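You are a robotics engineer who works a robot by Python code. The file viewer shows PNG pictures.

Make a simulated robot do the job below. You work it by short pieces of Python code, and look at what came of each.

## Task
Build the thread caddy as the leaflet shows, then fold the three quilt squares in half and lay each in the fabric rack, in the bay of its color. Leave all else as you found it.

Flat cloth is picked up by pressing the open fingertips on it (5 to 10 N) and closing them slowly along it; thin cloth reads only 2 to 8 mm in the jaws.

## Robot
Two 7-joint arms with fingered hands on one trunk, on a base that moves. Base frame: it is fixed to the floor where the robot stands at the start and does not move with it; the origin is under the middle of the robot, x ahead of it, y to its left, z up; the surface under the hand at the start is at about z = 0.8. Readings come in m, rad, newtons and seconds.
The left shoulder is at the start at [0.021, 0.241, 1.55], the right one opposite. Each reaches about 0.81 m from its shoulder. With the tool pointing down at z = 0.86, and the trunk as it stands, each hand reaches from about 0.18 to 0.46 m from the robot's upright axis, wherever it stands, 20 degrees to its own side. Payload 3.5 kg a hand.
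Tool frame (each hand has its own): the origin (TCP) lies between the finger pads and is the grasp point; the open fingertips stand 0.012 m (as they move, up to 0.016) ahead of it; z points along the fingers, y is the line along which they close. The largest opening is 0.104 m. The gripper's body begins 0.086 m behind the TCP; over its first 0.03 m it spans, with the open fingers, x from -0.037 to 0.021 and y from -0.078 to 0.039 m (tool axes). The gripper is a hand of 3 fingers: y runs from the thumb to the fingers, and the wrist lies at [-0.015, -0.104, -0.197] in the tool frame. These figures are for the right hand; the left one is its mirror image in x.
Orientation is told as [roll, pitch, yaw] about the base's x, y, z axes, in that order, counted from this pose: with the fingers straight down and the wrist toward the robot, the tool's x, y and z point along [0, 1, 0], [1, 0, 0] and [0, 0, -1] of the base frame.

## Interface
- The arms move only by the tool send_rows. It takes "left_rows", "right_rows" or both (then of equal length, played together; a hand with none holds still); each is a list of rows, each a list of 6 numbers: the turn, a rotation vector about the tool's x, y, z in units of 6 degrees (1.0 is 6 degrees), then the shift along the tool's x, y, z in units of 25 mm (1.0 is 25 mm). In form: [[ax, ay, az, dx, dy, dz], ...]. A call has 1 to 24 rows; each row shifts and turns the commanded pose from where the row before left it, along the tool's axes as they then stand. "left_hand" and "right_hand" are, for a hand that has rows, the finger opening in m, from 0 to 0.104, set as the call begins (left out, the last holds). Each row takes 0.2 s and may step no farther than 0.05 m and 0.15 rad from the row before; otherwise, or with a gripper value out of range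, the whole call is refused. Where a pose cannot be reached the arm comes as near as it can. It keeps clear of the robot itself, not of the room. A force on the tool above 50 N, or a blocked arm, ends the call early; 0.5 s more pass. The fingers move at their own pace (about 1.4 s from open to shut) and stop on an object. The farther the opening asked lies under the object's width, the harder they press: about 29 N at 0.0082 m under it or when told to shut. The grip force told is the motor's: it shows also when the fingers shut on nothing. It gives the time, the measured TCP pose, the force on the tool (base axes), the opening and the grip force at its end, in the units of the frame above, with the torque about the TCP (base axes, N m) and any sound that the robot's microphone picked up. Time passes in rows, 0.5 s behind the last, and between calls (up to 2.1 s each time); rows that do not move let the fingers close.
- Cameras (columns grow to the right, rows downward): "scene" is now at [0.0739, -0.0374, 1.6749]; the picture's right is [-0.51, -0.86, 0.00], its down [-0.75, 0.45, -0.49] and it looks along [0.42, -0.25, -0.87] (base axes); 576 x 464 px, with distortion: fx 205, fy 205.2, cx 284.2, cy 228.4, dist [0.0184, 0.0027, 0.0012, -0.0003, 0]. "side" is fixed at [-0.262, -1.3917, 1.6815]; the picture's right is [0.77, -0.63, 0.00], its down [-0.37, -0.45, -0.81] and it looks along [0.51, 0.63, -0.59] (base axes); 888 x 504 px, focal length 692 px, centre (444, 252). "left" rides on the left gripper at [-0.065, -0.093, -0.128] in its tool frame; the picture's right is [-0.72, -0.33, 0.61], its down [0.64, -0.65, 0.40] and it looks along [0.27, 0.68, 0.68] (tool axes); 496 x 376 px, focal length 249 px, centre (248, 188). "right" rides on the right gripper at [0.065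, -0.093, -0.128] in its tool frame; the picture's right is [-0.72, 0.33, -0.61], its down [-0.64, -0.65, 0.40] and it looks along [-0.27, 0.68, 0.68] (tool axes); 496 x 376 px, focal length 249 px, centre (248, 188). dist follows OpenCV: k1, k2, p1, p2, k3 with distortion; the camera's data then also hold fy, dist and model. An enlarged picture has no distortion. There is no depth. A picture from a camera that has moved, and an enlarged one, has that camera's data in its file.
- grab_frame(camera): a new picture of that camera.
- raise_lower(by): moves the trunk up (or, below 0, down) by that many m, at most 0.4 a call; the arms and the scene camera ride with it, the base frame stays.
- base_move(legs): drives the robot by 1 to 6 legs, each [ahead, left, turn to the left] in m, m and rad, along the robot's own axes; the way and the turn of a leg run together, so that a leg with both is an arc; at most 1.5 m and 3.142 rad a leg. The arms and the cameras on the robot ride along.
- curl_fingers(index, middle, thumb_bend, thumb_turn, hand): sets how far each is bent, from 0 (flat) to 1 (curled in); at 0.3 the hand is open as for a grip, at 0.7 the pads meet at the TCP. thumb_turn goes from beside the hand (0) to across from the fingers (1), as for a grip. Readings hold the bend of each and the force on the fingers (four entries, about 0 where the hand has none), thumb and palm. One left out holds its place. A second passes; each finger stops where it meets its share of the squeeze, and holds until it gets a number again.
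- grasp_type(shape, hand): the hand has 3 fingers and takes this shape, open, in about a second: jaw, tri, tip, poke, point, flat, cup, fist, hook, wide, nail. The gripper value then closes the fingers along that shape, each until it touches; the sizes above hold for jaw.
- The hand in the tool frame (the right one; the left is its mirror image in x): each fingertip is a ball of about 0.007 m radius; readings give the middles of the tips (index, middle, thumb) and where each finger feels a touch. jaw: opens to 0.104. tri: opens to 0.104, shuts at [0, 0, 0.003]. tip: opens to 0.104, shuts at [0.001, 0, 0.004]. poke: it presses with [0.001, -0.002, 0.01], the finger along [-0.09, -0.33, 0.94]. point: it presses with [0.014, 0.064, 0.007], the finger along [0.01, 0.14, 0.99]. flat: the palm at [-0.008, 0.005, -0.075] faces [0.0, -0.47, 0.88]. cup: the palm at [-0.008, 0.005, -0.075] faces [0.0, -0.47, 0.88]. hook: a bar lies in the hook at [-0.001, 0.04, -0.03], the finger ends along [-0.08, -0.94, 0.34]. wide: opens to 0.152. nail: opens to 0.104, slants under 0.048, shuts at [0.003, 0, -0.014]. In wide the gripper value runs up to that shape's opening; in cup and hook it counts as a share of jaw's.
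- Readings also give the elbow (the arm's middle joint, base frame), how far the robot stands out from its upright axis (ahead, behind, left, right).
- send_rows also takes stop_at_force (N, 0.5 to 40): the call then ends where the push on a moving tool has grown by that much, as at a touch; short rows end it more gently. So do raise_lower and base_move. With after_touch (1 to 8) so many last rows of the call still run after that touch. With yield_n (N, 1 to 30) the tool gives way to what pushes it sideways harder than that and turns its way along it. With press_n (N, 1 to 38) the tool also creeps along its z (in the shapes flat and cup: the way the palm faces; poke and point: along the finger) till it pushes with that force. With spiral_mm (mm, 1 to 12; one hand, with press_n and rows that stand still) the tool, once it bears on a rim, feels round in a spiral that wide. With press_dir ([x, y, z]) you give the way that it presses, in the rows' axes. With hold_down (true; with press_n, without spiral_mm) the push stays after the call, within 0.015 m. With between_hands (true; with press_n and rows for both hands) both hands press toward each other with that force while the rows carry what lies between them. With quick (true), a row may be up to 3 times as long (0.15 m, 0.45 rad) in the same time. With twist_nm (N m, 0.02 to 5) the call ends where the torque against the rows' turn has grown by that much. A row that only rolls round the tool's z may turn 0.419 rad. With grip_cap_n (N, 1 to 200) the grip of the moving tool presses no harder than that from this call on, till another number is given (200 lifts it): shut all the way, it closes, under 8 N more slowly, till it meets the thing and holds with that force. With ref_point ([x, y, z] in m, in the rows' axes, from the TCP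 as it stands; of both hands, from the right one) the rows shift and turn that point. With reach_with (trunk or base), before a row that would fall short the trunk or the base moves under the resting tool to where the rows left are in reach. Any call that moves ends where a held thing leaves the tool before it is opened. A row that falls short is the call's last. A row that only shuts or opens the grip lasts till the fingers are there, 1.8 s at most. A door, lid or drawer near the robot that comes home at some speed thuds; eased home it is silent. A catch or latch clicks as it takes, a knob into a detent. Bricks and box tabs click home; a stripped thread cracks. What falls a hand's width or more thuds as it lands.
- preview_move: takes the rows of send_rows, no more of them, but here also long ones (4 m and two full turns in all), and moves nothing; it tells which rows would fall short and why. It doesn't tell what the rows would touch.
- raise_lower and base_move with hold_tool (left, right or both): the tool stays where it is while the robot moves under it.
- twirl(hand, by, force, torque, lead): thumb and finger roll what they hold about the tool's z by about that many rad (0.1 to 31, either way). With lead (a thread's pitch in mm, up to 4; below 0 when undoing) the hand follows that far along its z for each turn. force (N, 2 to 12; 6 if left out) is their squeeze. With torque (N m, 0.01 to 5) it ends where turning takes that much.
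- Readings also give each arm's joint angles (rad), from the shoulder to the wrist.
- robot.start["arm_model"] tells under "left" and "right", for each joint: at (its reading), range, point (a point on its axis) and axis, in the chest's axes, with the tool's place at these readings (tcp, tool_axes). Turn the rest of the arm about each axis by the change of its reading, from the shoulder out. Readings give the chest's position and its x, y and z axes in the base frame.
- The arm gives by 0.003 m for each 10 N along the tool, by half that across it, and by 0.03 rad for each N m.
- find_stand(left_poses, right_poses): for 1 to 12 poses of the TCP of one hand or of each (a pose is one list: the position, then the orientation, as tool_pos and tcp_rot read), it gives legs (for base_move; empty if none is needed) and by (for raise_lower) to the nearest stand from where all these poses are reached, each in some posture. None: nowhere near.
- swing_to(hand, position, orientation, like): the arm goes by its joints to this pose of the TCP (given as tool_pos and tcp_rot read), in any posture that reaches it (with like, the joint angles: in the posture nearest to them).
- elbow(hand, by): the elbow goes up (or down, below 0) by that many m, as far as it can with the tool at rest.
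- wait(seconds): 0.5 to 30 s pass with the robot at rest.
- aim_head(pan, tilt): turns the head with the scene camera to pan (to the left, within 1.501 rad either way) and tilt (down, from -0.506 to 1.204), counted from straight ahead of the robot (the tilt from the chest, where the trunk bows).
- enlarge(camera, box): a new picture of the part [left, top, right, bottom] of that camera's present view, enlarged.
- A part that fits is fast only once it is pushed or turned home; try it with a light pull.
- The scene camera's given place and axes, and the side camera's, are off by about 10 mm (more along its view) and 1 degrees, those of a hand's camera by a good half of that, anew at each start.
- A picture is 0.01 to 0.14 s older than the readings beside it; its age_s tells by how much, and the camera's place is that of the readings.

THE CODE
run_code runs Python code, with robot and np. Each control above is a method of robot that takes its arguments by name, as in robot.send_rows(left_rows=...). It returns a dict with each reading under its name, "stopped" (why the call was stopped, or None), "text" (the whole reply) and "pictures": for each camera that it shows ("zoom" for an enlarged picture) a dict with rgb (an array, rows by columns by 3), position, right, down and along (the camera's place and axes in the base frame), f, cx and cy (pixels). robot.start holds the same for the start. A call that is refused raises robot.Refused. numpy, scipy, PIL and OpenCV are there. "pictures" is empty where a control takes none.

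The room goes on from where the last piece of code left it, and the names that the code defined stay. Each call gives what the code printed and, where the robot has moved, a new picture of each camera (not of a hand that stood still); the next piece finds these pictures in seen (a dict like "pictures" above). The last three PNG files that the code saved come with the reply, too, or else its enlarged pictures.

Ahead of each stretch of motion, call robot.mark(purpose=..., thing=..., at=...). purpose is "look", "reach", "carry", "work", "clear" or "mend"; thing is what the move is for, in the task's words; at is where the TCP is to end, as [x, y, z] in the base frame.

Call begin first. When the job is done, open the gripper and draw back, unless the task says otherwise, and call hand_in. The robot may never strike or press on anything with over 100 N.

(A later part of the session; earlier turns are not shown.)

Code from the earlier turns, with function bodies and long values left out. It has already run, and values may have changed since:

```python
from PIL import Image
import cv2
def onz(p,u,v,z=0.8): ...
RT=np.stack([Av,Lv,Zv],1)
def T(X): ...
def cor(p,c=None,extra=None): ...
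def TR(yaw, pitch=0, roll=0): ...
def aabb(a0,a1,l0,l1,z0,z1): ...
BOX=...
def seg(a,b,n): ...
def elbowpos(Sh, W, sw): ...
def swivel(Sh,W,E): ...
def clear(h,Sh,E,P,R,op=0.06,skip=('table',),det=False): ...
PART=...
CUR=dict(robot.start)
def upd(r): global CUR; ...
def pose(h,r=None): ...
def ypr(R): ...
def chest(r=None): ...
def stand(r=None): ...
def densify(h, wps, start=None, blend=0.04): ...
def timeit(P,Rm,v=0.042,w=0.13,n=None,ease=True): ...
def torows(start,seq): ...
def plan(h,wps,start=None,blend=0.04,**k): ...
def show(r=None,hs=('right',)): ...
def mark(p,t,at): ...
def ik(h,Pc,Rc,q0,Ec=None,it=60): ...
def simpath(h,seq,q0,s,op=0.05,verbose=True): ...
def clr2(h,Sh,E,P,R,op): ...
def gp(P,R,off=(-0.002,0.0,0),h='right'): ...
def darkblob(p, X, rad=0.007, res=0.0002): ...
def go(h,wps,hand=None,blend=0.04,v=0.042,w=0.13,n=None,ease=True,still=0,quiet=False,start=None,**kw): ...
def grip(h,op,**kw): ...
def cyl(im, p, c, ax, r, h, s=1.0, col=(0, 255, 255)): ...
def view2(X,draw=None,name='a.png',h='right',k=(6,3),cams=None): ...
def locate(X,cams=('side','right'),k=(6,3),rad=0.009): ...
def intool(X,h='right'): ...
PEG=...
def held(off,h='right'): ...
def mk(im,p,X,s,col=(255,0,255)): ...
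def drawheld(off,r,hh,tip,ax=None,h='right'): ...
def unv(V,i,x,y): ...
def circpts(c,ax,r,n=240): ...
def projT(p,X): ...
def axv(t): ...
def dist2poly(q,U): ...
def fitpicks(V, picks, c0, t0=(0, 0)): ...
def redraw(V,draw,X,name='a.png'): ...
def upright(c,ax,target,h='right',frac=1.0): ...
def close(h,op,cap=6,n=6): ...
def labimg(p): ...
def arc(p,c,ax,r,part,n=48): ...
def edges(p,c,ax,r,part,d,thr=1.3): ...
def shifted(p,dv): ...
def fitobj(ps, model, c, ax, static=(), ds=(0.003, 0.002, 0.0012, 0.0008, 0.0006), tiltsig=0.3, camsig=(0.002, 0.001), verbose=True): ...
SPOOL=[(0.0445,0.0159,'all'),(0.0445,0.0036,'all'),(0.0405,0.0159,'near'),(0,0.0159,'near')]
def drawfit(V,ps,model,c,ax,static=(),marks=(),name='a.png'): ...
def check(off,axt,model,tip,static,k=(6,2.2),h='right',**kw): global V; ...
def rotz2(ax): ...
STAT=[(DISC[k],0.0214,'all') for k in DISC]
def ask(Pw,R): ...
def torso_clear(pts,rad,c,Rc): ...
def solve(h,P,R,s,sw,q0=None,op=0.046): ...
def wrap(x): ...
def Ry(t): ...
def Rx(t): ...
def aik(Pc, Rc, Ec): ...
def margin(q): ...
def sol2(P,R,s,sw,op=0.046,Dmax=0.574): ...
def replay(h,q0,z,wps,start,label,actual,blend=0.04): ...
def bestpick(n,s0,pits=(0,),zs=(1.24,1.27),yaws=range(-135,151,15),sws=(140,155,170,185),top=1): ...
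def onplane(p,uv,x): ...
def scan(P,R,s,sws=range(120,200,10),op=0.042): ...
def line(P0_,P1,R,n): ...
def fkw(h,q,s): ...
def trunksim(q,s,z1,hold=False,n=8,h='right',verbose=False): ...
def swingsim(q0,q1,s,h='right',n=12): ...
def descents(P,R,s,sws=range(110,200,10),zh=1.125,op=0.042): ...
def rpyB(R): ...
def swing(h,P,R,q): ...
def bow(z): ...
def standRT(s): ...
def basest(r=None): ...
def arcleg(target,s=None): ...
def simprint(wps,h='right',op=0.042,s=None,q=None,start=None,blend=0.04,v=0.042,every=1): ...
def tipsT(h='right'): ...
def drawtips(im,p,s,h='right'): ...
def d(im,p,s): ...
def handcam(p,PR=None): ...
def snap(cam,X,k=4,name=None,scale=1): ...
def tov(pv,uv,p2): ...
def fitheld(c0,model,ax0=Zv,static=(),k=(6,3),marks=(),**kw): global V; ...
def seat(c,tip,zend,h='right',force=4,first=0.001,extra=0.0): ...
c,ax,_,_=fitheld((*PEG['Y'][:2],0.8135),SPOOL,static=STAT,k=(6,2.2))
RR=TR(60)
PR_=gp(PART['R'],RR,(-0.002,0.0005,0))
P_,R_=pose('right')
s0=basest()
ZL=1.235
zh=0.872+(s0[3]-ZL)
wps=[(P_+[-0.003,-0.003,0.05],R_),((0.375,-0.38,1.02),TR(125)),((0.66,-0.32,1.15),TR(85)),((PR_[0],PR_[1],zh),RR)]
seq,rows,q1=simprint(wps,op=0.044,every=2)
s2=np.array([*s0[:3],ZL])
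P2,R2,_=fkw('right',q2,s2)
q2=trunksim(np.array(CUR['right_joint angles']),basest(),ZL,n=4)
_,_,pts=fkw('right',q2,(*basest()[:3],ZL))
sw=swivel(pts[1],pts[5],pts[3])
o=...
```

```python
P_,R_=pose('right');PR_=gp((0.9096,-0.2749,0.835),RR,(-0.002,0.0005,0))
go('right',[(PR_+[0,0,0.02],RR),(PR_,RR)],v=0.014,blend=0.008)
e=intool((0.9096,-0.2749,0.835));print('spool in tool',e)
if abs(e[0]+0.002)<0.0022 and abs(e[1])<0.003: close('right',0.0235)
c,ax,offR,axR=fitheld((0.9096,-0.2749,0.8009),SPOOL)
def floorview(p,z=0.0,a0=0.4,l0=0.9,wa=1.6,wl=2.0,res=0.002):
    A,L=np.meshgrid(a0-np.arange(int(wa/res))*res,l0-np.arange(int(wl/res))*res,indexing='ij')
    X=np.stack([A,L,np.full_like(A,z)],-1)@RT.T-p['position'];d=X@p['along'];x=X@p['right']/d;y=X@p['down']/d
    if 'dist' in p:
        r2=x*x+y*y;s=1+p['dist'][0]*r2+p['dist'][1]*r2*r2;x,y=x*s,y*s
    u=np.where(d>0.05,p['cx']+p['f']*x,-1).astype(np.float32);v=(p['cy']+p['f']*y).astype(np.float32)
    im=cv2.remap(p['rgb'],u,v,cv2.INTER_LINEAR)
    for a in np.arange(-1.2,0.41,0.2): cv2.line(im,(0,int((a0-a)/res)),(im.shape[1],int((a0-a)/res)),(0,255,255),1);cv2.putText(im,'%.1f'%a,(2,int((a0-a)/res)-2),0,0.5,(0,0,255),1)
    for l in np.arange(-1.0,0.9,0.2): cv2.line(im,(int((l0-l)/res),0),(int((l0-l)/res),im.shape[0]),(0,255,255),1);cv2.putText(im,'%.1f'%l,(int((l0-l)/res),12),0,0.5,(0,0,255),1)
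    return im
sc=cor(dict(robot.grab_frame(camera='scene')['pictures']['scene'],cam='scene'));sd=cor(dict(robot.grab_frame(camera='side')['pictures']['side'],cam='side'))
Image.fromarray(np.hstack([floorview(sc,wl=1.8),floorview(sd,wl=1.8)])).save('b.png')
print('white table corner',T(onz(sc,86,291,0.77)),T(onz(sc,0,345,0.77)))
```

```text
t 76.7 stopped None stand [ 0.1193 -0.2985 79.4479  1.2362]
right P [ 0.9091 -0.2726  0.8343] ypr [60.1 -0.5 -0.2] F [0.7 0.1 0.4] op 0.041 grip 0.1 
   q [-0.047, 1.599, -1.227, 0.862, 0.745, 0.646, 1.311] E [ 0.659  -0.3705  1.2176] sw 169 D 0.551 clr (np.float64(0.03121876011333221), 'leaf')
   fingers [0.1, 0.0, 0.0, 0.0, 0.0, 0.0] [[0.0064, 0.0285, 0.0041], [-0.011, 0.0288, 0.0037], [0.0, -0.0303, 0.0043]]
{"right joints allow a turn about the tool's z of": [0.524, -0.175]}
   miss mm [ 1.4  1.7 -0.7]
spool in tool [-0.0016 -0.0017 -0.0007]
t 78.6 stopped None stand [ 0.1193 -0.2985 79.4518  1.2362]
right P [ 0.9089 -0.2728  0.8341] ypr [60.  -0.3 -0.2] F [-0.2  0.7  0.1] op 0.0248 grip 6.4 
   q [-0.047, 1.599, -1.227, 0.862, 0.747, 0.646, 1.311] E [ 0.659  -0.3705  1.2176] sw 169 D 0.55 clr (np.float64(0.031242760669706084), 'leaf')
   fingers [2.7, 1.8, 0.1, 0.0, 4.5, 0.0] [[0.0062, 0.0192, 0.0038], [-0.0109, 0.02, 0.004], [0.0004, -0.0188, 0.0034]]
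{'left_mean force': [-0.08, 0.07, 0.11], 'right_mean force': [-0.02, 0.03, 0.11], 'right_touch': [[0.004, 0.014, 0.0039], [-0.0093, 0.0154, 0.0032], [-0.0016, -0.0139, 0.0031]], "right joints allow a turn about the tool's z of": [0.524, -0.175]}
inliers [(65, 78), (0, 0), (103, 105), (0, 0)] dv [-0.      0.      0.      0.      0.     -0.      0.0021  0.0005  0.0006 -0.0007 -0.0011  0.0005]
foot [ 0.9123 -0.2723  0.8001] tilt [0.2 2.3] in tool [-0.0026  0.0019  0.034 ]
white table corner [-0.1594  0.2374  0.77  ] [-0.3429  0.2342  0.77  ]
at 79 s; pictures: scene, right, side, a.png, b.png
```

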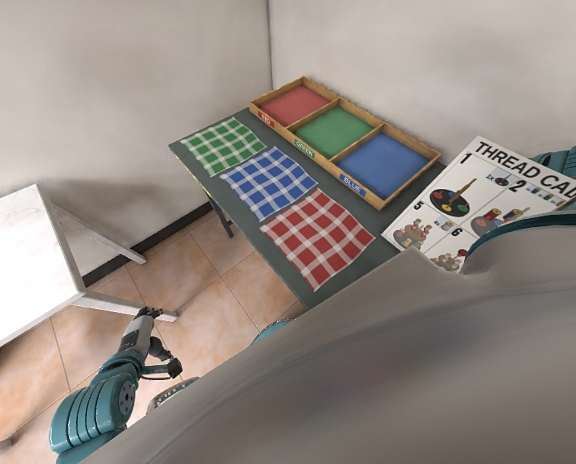

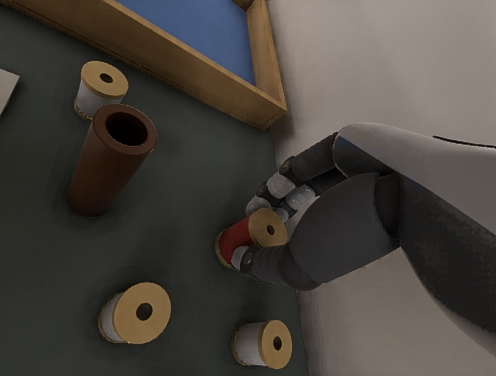

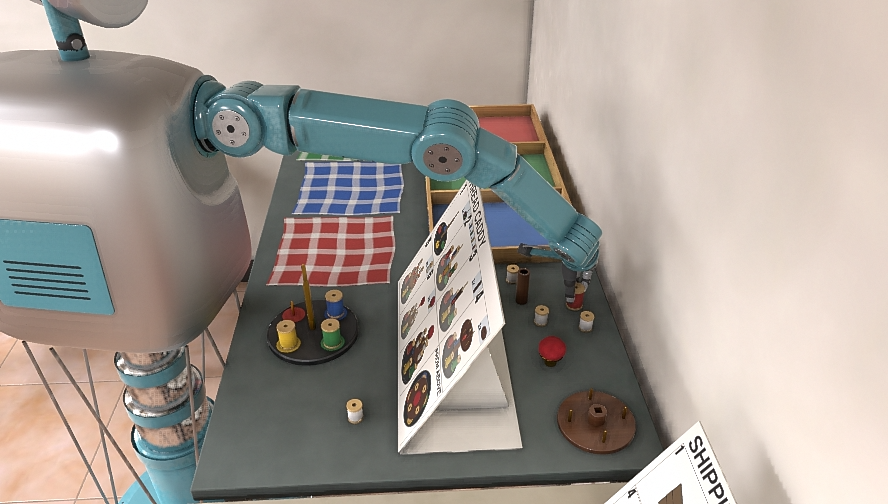

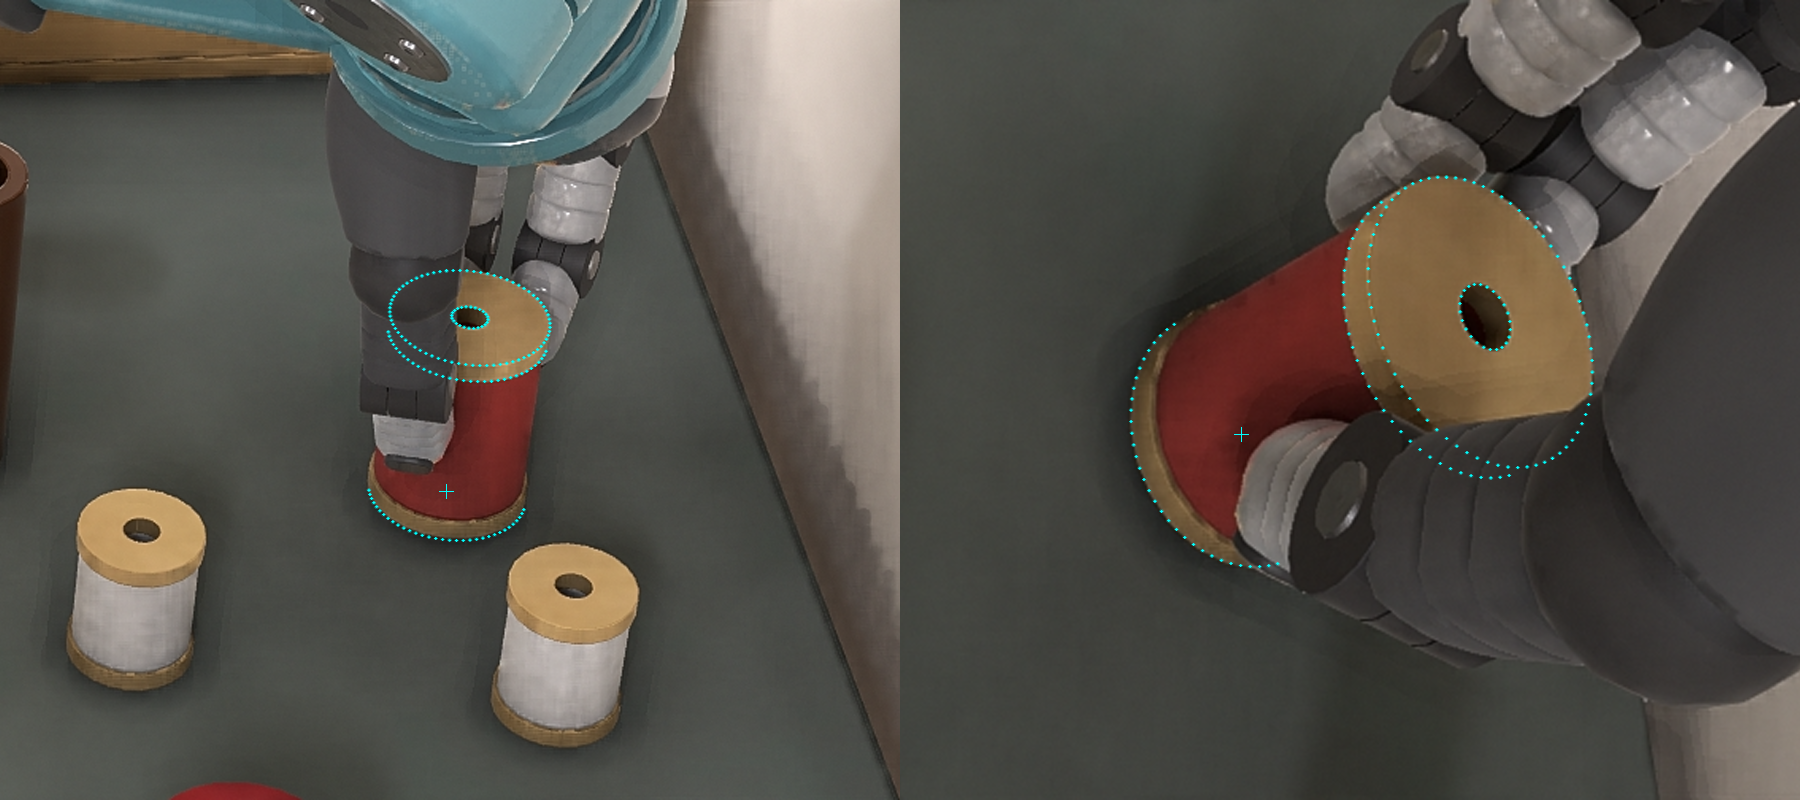

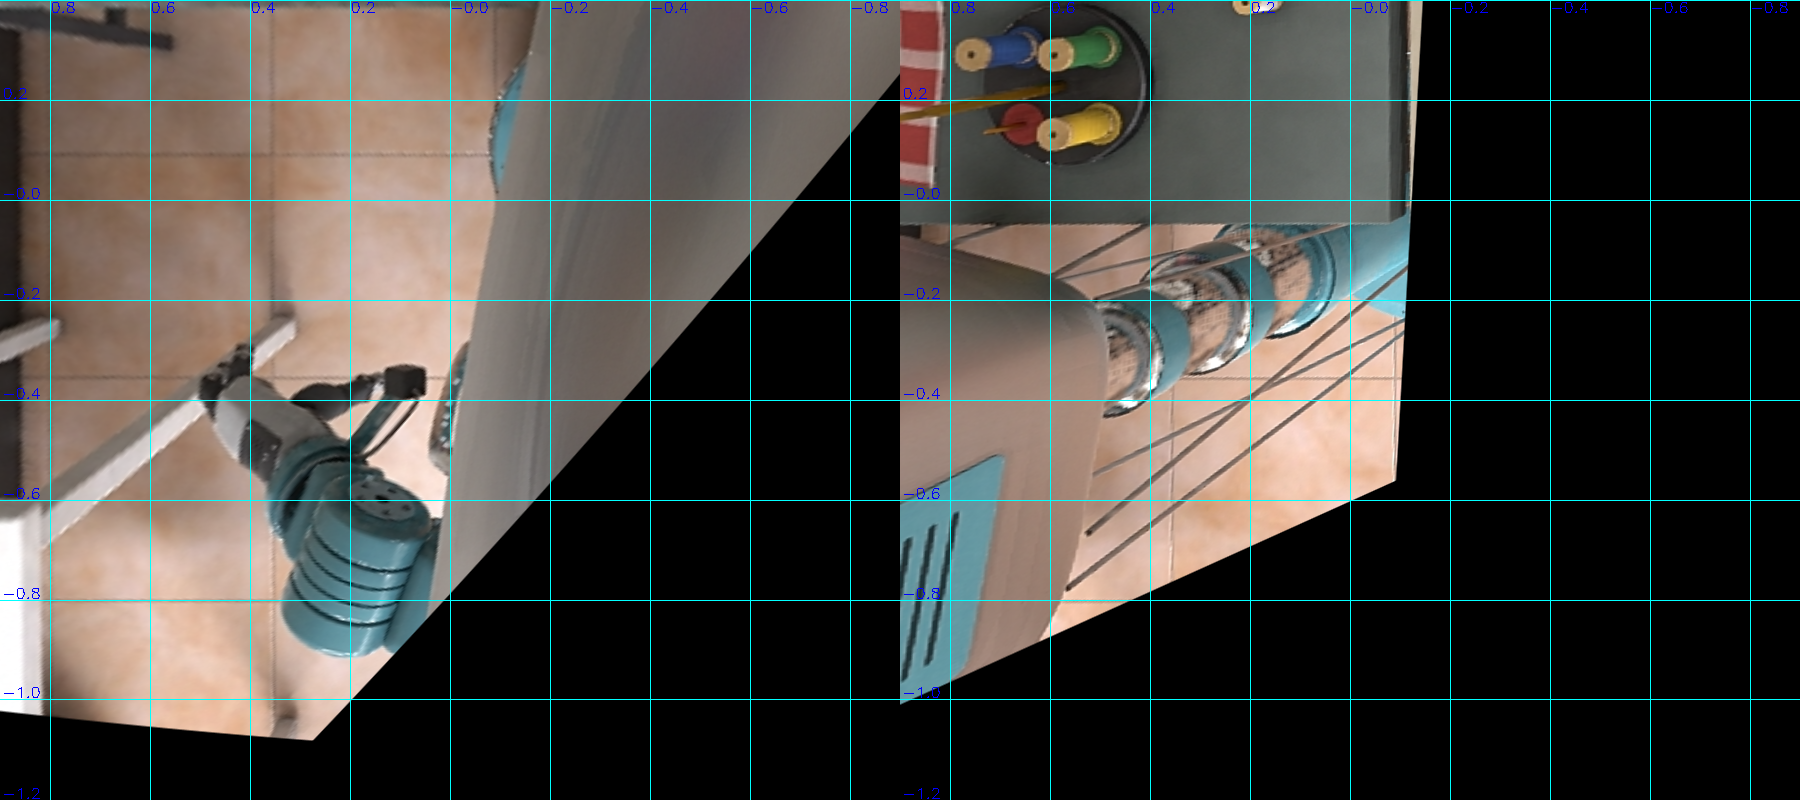

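```python
BOX['white']=aabb(-1.1,-0.16,0.23,0.85,0.7,0.78)
P_,R_=pose('right');s0=basest()
up=[(P_+[0,0,0.16],R_),((0.87,-0.275,1.135),R_)]
seq,rows,q1=simprint(up,op=0.026,every=2)
SO=np.array([-0.18,s0[1],s0[2],s0[3]]);P1,R1,_=fkw('right',q1,SO)
RpR=TR(50);PhR=PEG['R']+[0,0,0.008]-RpR@offR
wpsR=[((0.46,-0.25,1.05),TR(55)),(PhR+[-0.004,0.012,0.10],RpR),(PhR,RpR)]
seq,rows,q2=simprint(wpsR+[(PhR-[0,0,0.04],RpR)],op=0.026,s=SO,q=q1,start=(P1,R1))
```

```text
[ 0.909 -0.273  0.855] [60. -0. -0.] [-0.06  1.67 -1.25  0.94  0.8   0.65  1.29] e0.000 sw170 0.047 leaf torso 0.33
[ 0.909 -0.273  0.933] [60. -0. -0.] [-0.07  1.91 -1.33  1.12  0.9   0.71  1.3 ] e0.000 sw176 0.054 leaf torso 0.32
[ 0.903 -0.273  1.015] [60. -0. -0.] [-0.06  2.13 -1.4   1.24  0.91  0.8   1.37] e0.000 sw-178 0.061 wall torso 0.31
[ 0.881 -0.274  1.095] [60. -0. -0.] [-0.05  2.35 -1.47  1.36  0.9   0.9   1.44] e0.000 sw-175 0.083 wall torso 0.29
[ 0.87  -0.275  1.135] [60. -0. -0.] [-0.04  2.44 -1.5   1.39  0.88  0.96  1.49] e0.000 sw-174 0.094 wall torso 0.29
[ 0.562 -0.272  1.124] [59. -0. -0.] [-0.03  2.48 -1.49  1.49  0.9   0.9   1.44] e0.000 sw-175 0.139 leaf torso 0.28
[ 0.535 -0.266  1.104] [58. -0. -0.] [ 0.01  2.53 -1.47  1.67  0.95  0.78  1.35] e0.000 sw-177 0.153 leaf torso 0.28
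[ 0.504 -0.259  1.082] [57. -0. -0.] [ 0.06  2.56 -1.44  1.84  1.01  0.64  1.25] e0.000 sw178 0.138 post torso 0.28
[ 0.474 -0.253  1.06 ] [56. -0. -0.] [ 0.16  2.57 -1.42  2.    1.09  0.47  1.13] e0.002 sw172 0.108 post torso 0.28
[ 0.442 -0.254  1.039] [54. -0. -0.] [ 0.33  2.56 -1.44  2.15  1.19  0.28  0.94] e0.000 sw163 0.081 post torso 0.27
[ 0.411 -0.261  1.018] [52.  0.  0.] [ 0.74  2.54 -1.54  2.28  1.3  -0.07  0.67] e0.000 sw142 0.061 post torso 0.26
[ 0.38  -0.269  0.997] [51.  0.  0.] [ 1.11  2.57 -1.68  2.4   1.07 -0.36  0.74] e0.000 sw125 0.054 post torso 0.25
[ 0.367 -0.275  0.963] [50.  0.  0.] [ 1.29  2.55 -1.86  2.42  0.86 -0.45  0.81] e0.000 sw120 0.047 post torso 0.24
[ 0.369 -0.279  0.926] [50.  0.  0.] [ 1.42  2.52 -2.03  2.36  0.71 -0.46  0.83] e0.000 sw118 0.042 post torso 0.24
[ 0.37  -0.283  0.888] [50.  0.  0.] [ 1.56  2.5  -2.19  2.29  0.6  -0.46  0.83] e0.000 sw116 0.021 post torso 0.24
[ 0.37  -0.284  0.861] [50.  0.  0.] [ 1.65  2.49 -2.29  2.23  0.52 -0.45  0.83] e0.000 sw115 0.017 post torso 0.24
[ 0.37  -0.284  0.85 ] [50.  0.  0.] [ 1.69  2.48 -2.33  2.2   0.5  -0.45  0.83] e0.000 sw114 0.016 post torso 0.24
at 79 s; pictures: none, as the robot has not moved
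```

```python
import os,glob
fs=sorted(glob.glob('*'),key=os.path.getmtime);print(len(fs),fs[-70:])
```

```text
6 ['now.json', 'printed.txt', 'c.png', 'a.png', 'b.png', 'pics']
at 79 s; pictures: none, as the robot has not moved
```

```python
fs=sorted(glob.glob('pics/*right*'),key=os.path.getmtime);print(fs[-25:])
```

```text
['pics/259_right.png', 'pics/325_right.png', 'pics/270_right.json', 'pics/205_right.png', 'pics/319_right.png', 'pics/253_right.png', 'pics/253_right.json', 'pics/176_right.png', 'pics/319_right.json', 'pics/274_right.json', 'pics/172_right.json', 'pics/323_right.png', 'pics/247_right.json', 'pics/279_right.png', 'pics/153_right.json', 'pics/303_right.png', 'pics/116_right.json', 'pics/203_right.png', 'pics/194_right.json', 'pics/188_right.json', 'pics/176_right.json', 'pics/168_right.png', 'pics/000_right.json', 'pics/194_right.png', 'pics/313_right.png']
at 79 s; pictures: none, as the robot has not moved
```

```python
fs=sorted(glob.glob('pics/*right.png'));print(fs[-12:])
im=np.array(Image.open('pics/313_right.png').convert('RGB'))
p=cor(handcam(dict(rgb=im,cam='right',f=249.2,cx=248.,cy=188.),(np.array([0.3724,-0.3648,0.8489]),TR(130.2,-0.6,3.3))))
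Image.fromarray(np.hstack([floorview(p,wl=1.8),cv2.resize(im[:200,:225],(900,800),interpolation=cv2.INTER_CUBIC)])).save('a.png')
```

```text
['pics/295_right.png', 'pics/301_right.png', 'pics/303_right.png', 'pics/307_right.png', 'pics/309_right.png', 'pics/313_right.png', 'pics/315_right.png', 'pics/319_right.png', 'pics/323_right.png', 'pics/325_right.png', 'pics/330_right.png', 'pics/334_right.png']
at 79 s; pictures: a.png
```

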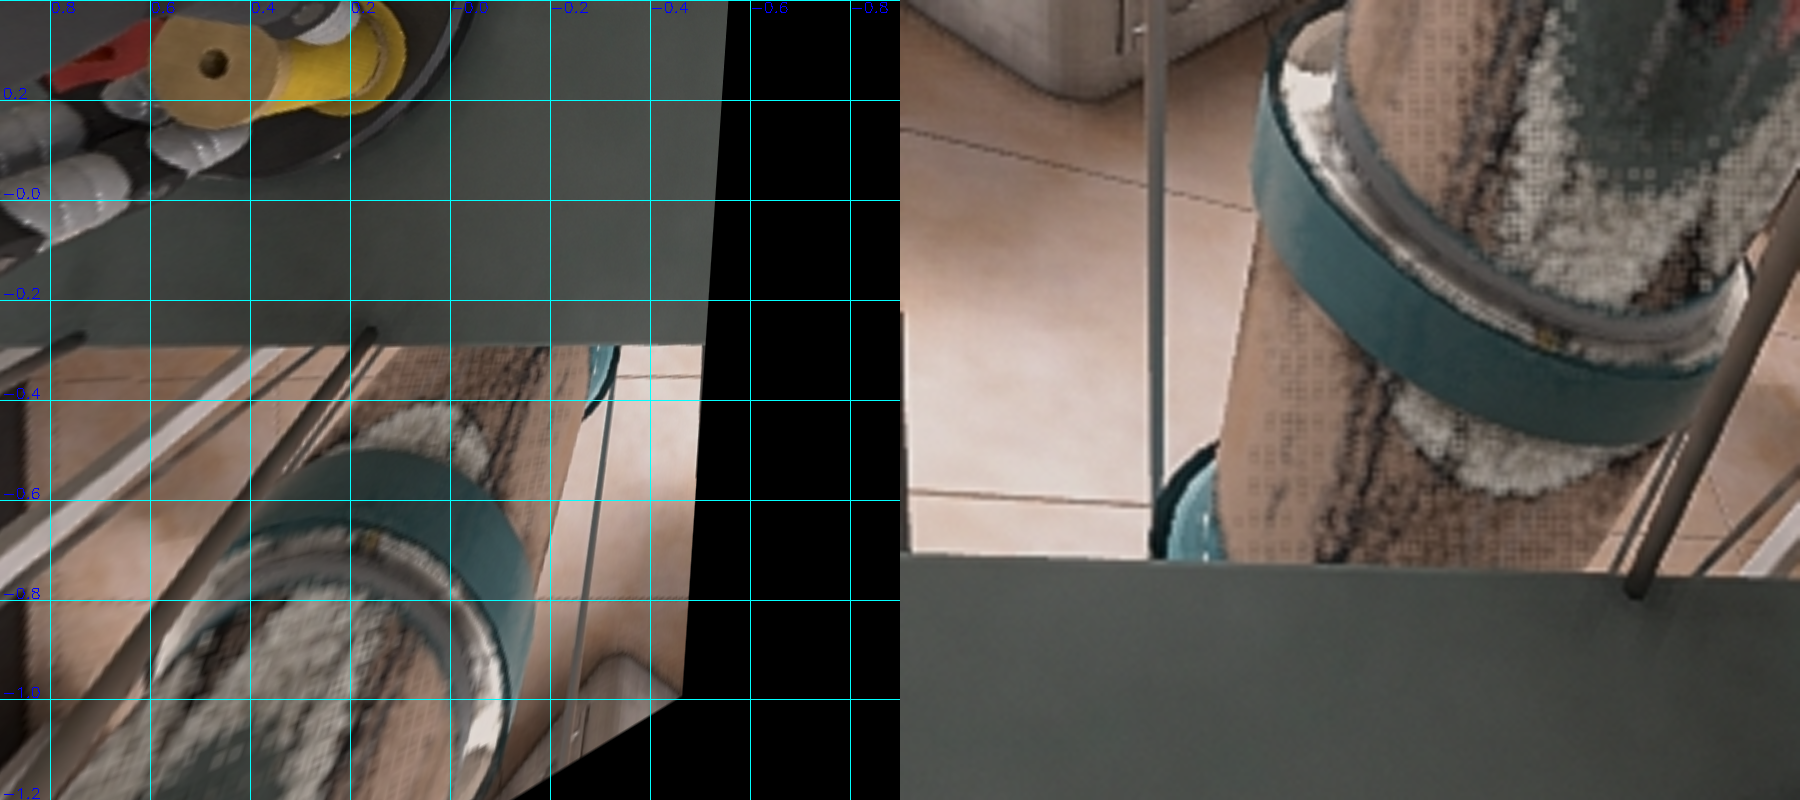

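```python
for ao in(-0.26,-0.31):
    SO=np.array([ao,s0[1]+0.02,s0[2],s0[3]]);P1,R1,_=fkw('right',q1,SO);print(ao,P1)
    wpsR=[((0.385,-0.265,1.03),RpR),(PhR+[-0.003,0.006,0.08],RpR),(PhR,RpR)]
    seq,rows,q2=simprint(wpsR+[(PhR-[0,0,0.04],RpR)],op=0.026,s=SO,q=q1,start=(P1,R1))
```

```text
-0.26 [ 0.4973 -0.255   1.135 ]
[ 0.483 -0.256  1.121] [59. -0. -0.] [-0.02  2.47 -1.5   1.5   0.91  0.89  1.43] e0.000 sw-175 0.164 post torso 0.28
[ 0.456 -0.259  1.097] [56. -0. -0.] [ 0.03  2.51 -1.5   1.68  0.96  0.76  1.34] e0.000 sw-178 0.134 post torso 0.28
[ 0.427 -0.261  1.069] [54. -0. -0.] [ 0.11  2.53 -1.5   1.85  1.04  0.6   1.21] e0.000 sw177 0.105 post torso 0.28
[ 0.398 -0.264  1.042] [51. -0. -0.] [ 0.24  2.53 -1.52  2.    1.14  0.43  1.04] e0.000 sw170 0.082 post torso 0.28
[ 0.379 -0.27   1.008] [50. -0. -0.] [ 0.45  2.47 -1.58  2.09  1.26  0.24  0.81] e0.000 sw160 0.061 post torso 0.28
[ 0.369 -0.277  0.97 ] [50.  0.  0.] [ 0.82  2.41 -1.73  2.1   1.36  0.01  0.51] e0.000 sw144 0.045 post torso 0.28
[ 0.369 -0.281  0.93 ] [50.  0.  0.] [ 1.2   2.38 -1.92  2.05  1.22 -0.19  0.46] e0.000 sw129 0.041 post torso 0.28
[ 0.37  -0.283  0.89 ] [50.  0.  0.] [ 1.39  2.34 -2.08  1.98  1.07 -0.22  0.5 ] e0.000 sw126 0.022 post torso 0.29
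[ 0.37  -0.284  0.862] [50.  0.  0.] [ 1.52  2.33 -2.19  1.93  0.98 -0.22  0.52] e0.000 sw123 0.017 post torso 0.29
[ 0.37  -0.284  0.85 ] [50.  0.  0.] [ 1.57  2.32 -2.24  1.9   0.95 -0.22  0.52] e0.000 sw122 0.016 post torso 0.29
-0.31 [ 0.4473 -0.255   1.135 ]
[ 0.437 -0.257  1.117] [58. -0. -0.] [-0.03  2.46 -1.49  1.48  0.91  0.88  1.44] e0.000 sw-175 0.152 post torso 0.29
[ 0.418 -0.26   1.085] [55. -0. -0.] [ 0.02  2.46 -1.49  1.63  0.97  0.74  1.34] e0.000 sw-178 0.120 post torso 0.28
[ 0.397 -0.263  1.05 ] [52. -0. -0.] [ 0.1   2.44 -1.49  1.78  1.06  0.58  1.22] e0.000 sw177 0.089 post torso 0.29
[ 0.38  -0.269  1.013] [50. -0. -0.] [ 0.23  2.39 -1.53  1.86  1.15  0.43  1.04] e0.000 sw170 0.064 post torso 0.29
[ 0.37  -0.276  0.973] [50.  0.  0.] [ 0.4   2.3  -1.61  1.88  1.23  0.32  0.85] e0.000 sw164 0.045 post torso 0.29
[ 0.369 -0.281  0.932] [50.  0.  0.] [ 0.58  2.2  -1.72  1.84  1.33  0.25  0.65] e0.000 sw158 0.041 post torso 0.30
[ 0.37  -0.283  0.891] [50.  0.  0.] [ 0.76  2.1  -1.86  1.78  1.44  0.21  0.47] e0.000 sw155 0.023 post torso 0.31
[ 0.37  -0.284  0.862] [50.  0.  0.] [ 0.86  2.03 -1.97  1.72  1.55  0.23  0.34] e0.000 sw155 0.017 post torso 0.31
[ 0.37  -0.284  0.85 ] [50.  0.  0.] [ 0.88  1.99 -2.01  1.69  1.59  0.25  0.29] e0.000 sw156 0.016 post torso 0.31
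at 79 s; pictures: none, as the robot has not moved
```

```python
SOUT=(-0.31,-0.315,79.4)
mark('carry','red spool',PhR-[0,0,0.04])
go('right',up)
def drive(target,h=('right',)):
    r=upd(robot.base_move(legs=[arcleg(target)]));show(r,h);print('   base',basest());return r
if pose('right')[0][2]>1.125 and CUR['right_finger forces'][4]>0.5:
    drive(SOUT)
    seq,rows,q2=simprint(wpsR,op=0.026,every=3);pv=robot.preview_move(right_rows=rows)['text'];print(pv[:200])
    if pv.startswith('every') and CUR['stopped'] is None:
        go('right',wpsR,v=0.036)
        c,ax=check(offR,axR,SPOOL,PEG['R'],STAT)
```

```text
t 80.9 stopped None stand [ 0.1193 -0.2985 79.4518  1.2362]
right P [ 0.8704 -0.2751  1.1362] ypr [60.  -0.4 -0.2] F [-0.1 -0.4 -0.1] op 0.0251 grip 3.9 
   q [-0.009, 2.44, -1.489, 1.382, 0.841, 0.948, 1.504] E [ 0.5781 -0.3348  1.4451] sw -176 D 0.484 clr (np.float64(0.09414130816109569), 'wall')
   fingers [1.9, 1.6, 0.0, 0.0, 3.4, 0.0] [[0.0062, 0.0192, 0.0038], [-0.0109, 0.02, 0.004], [-0.0004, -0.02, 0.0033]]
{'right_touch': [[0.0038, 0.0147, 0.0029], [-0.0097, 0.0155, 0.0035], [-0.0021, -0.0136, 0.0028]], "right joints allow a turn about the tool's z of": [0.349, -0.873]}
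   miss mm [ 0.4 -0.1  1.2]
t 84.2 stopped None stand [-0.3138 -0.2747 78.9181  1.2369]
right P [ 0.438  -0.2595  1.1352] ypr [59.5 -0.5 -0.1] F [-1.1  0.1  0.1] op 0.0236 grip 1.7 
   q [-0.01, 2.438, -1.487, 1.381, 0.841, 0.948, 1.506] E [ 0.1454 -0.318   1.4442] sw -176 D 0.484 clr (np.float64(0.1684957595145499), 'post')
   fingers [0.6, 1.5, 0.0, 0.0, 1.7, 0.0] [[0.0062, 0.0192, 0.0038], [-0.0109, 0.02, 0.004], [0.0, -0.0211, 0.0035]]
{'right_touch': [[0.003, 0.0145, 0.0046], [-0.0087, 0.0147, 0.0043], [-0.0021, -0.0147, 0.0034]]}
   base [-0.3207 -0.3103 78.9181  1.2369]
[ 0.429 -0.26   1.117] [58. -0. -0.] [ 0.01  2.45 -1.49  1.47  0.87  0.87  1.46] e0.000 sw-177 0.150 post torso 0.29
[ 0.379 -0.269  1.01 ] [50. -0. -0.] [ 0.25  2.36 -1.52  1.82  1.08  0.42  1.11] e0.000 sw169 0.062 post torso 0.29
[ 0.37  -0.283  0.902] [50.  0.  0.] [ 0.7   2.1  -1.81  1.74  1.26  0.22  0.67] e0.000 sw156 0.029 post torso 0.31
[ 0.37  -0.284  0.89 ] [50.  0.  0.] [ 0.76  2.07 -1.86  1.72  1.29  0.22  0.62] e0.000 sw155 0.022 post torso 0.31
every row is in reach
right fingertips at the last pose, as now bent (base frame): [[0.15, -0.436, 0.886], [0.155, -0.452, 0.886], [0.113, -0.452, 0.887]]
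t 86.7 stopped None stand [-0.3137 -0.2748 78.9181  1.2372]
right P [ 0.3704 -0.2828  0.8903] ypr [50.   0.3  0.1] F [-0.3  0.1  0.6] op 0.0252 grip 5.1 
   q [0.733, 2.068, -1.84, 1.717, 1.286, 0.223, 0.637] E [ 0.1827 -0.4301  1.3255] sw 156 D 0.422 clr (np.float64(0.022654463992754812), 'post')
   fingers [2.4, 2.4, 0.0, 0.1, 4.4, 0.1] [[0.0062, 0.0192, 0.0038], [-0.0109, 0.02, 0.004], [0.0018, -0.0191, 0.0028]]
{'right_touch': [[0.0037, 0.0136, 0.0029], [-0.0085, 0.015, 0.004], [-0.0008, -0.0139, 0.0025]], "right joints allow a turn about the tool's z of": [0.0, -6.283]}
   miss mm [0.1 1.  0.8]
inliers [(103, 121), (61, 62), (95, 96), (55, 56)] dv [ 0.      0.0001  0.      0.     -0.     -0.      0.0007  0.0058  0.001   0.0001  0.0007  0.0002]
foot - tip mm [ 0.4 -1.8  9.7] tilt deg [2.  1.5]  (by readings [-0.1  0.9  8.7] )
at 87 s; pictures: scene, right, left, side, a.png
```

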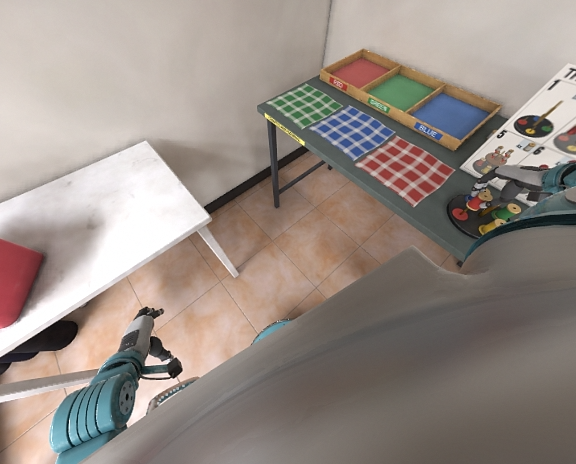

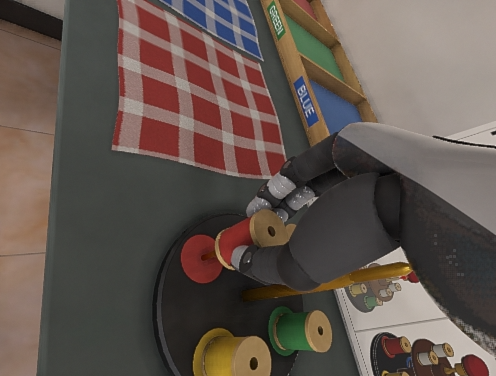

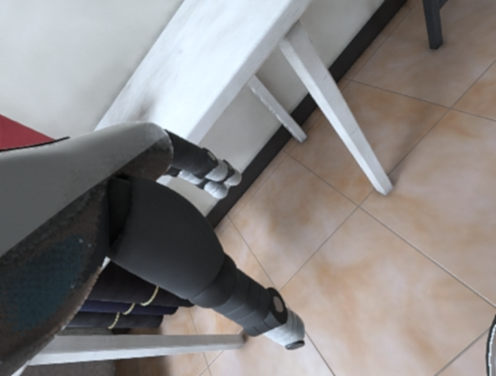

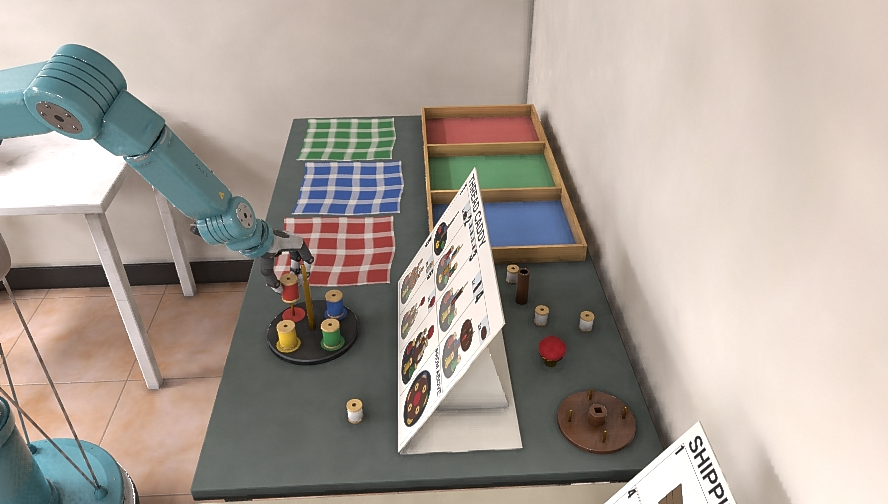

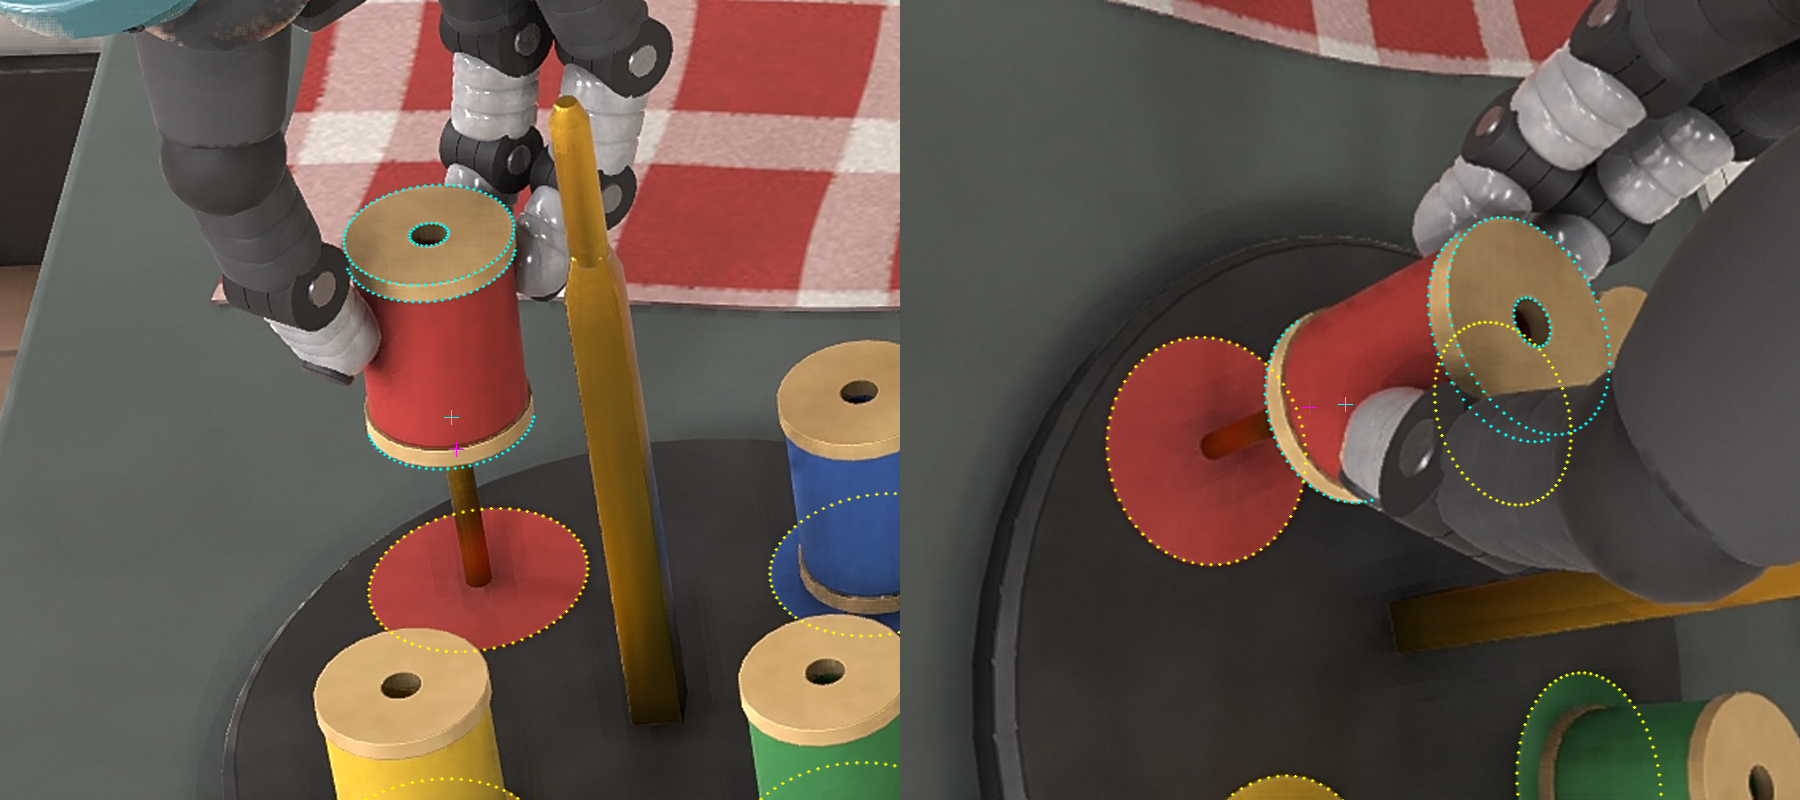

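```python
r=seat(c,PEG['R']+[0,-0.0003,0],0.8135,first=0.005)
c,ax,_,_=fitheld((*PEG['R'][:2],0.8135),SPOOL,static=STAT,k=(6,2.2))
```

```text
t 88.9 stopped None stand [-0.3138 -0.2748 78.9181  1.2371]
right P [ 0.3708 -0.2825  0.8457] ypr [50.2  0.3  0.1] F [-0.9 -0.  -0.9] op 0.0234 grip 2.0 
   q [0.906, 1.963, -2.014, 1.635, 1.442, 0.23, 0.443] E [ 0.196  -0.432   1.2881] sw 155 D 0.44 clr (np.float64(0.016350459400425173), 'post')
   fingers [1.7, 2.2, 0.0, 0.1, 3.2, 0.1] [[0.0062, 0.0192, 0.0038], [-0.0109, 0.02, 0.004], [0.0002, -0.0189, 0.0022]]
{'right_touch': [[0.0031, 0.0137, 0.0043], [-0.0093, 0.0148, 0.0042], [-0.0022, -0.0142, 0.0033]], "right joints allow a turn about the tool's z of": [0.0, -6.283]}
   short by mm -0.9
inliers [(101, 107), (77, 78), (95, 97), (39, 42)] dv [ 0.0001  0.0001  0.      0.     -0.     -0.      0.0004  0.0017  0.0022  0.0008 -0.0012 -0.0014]
foot [ 0.3735 -0.2842  0.8138] tilt [2.1 0.8] in tool [-0.0032  0.0006  0.0319]
at 89 s; pictures: scene, right, side, a.png
```

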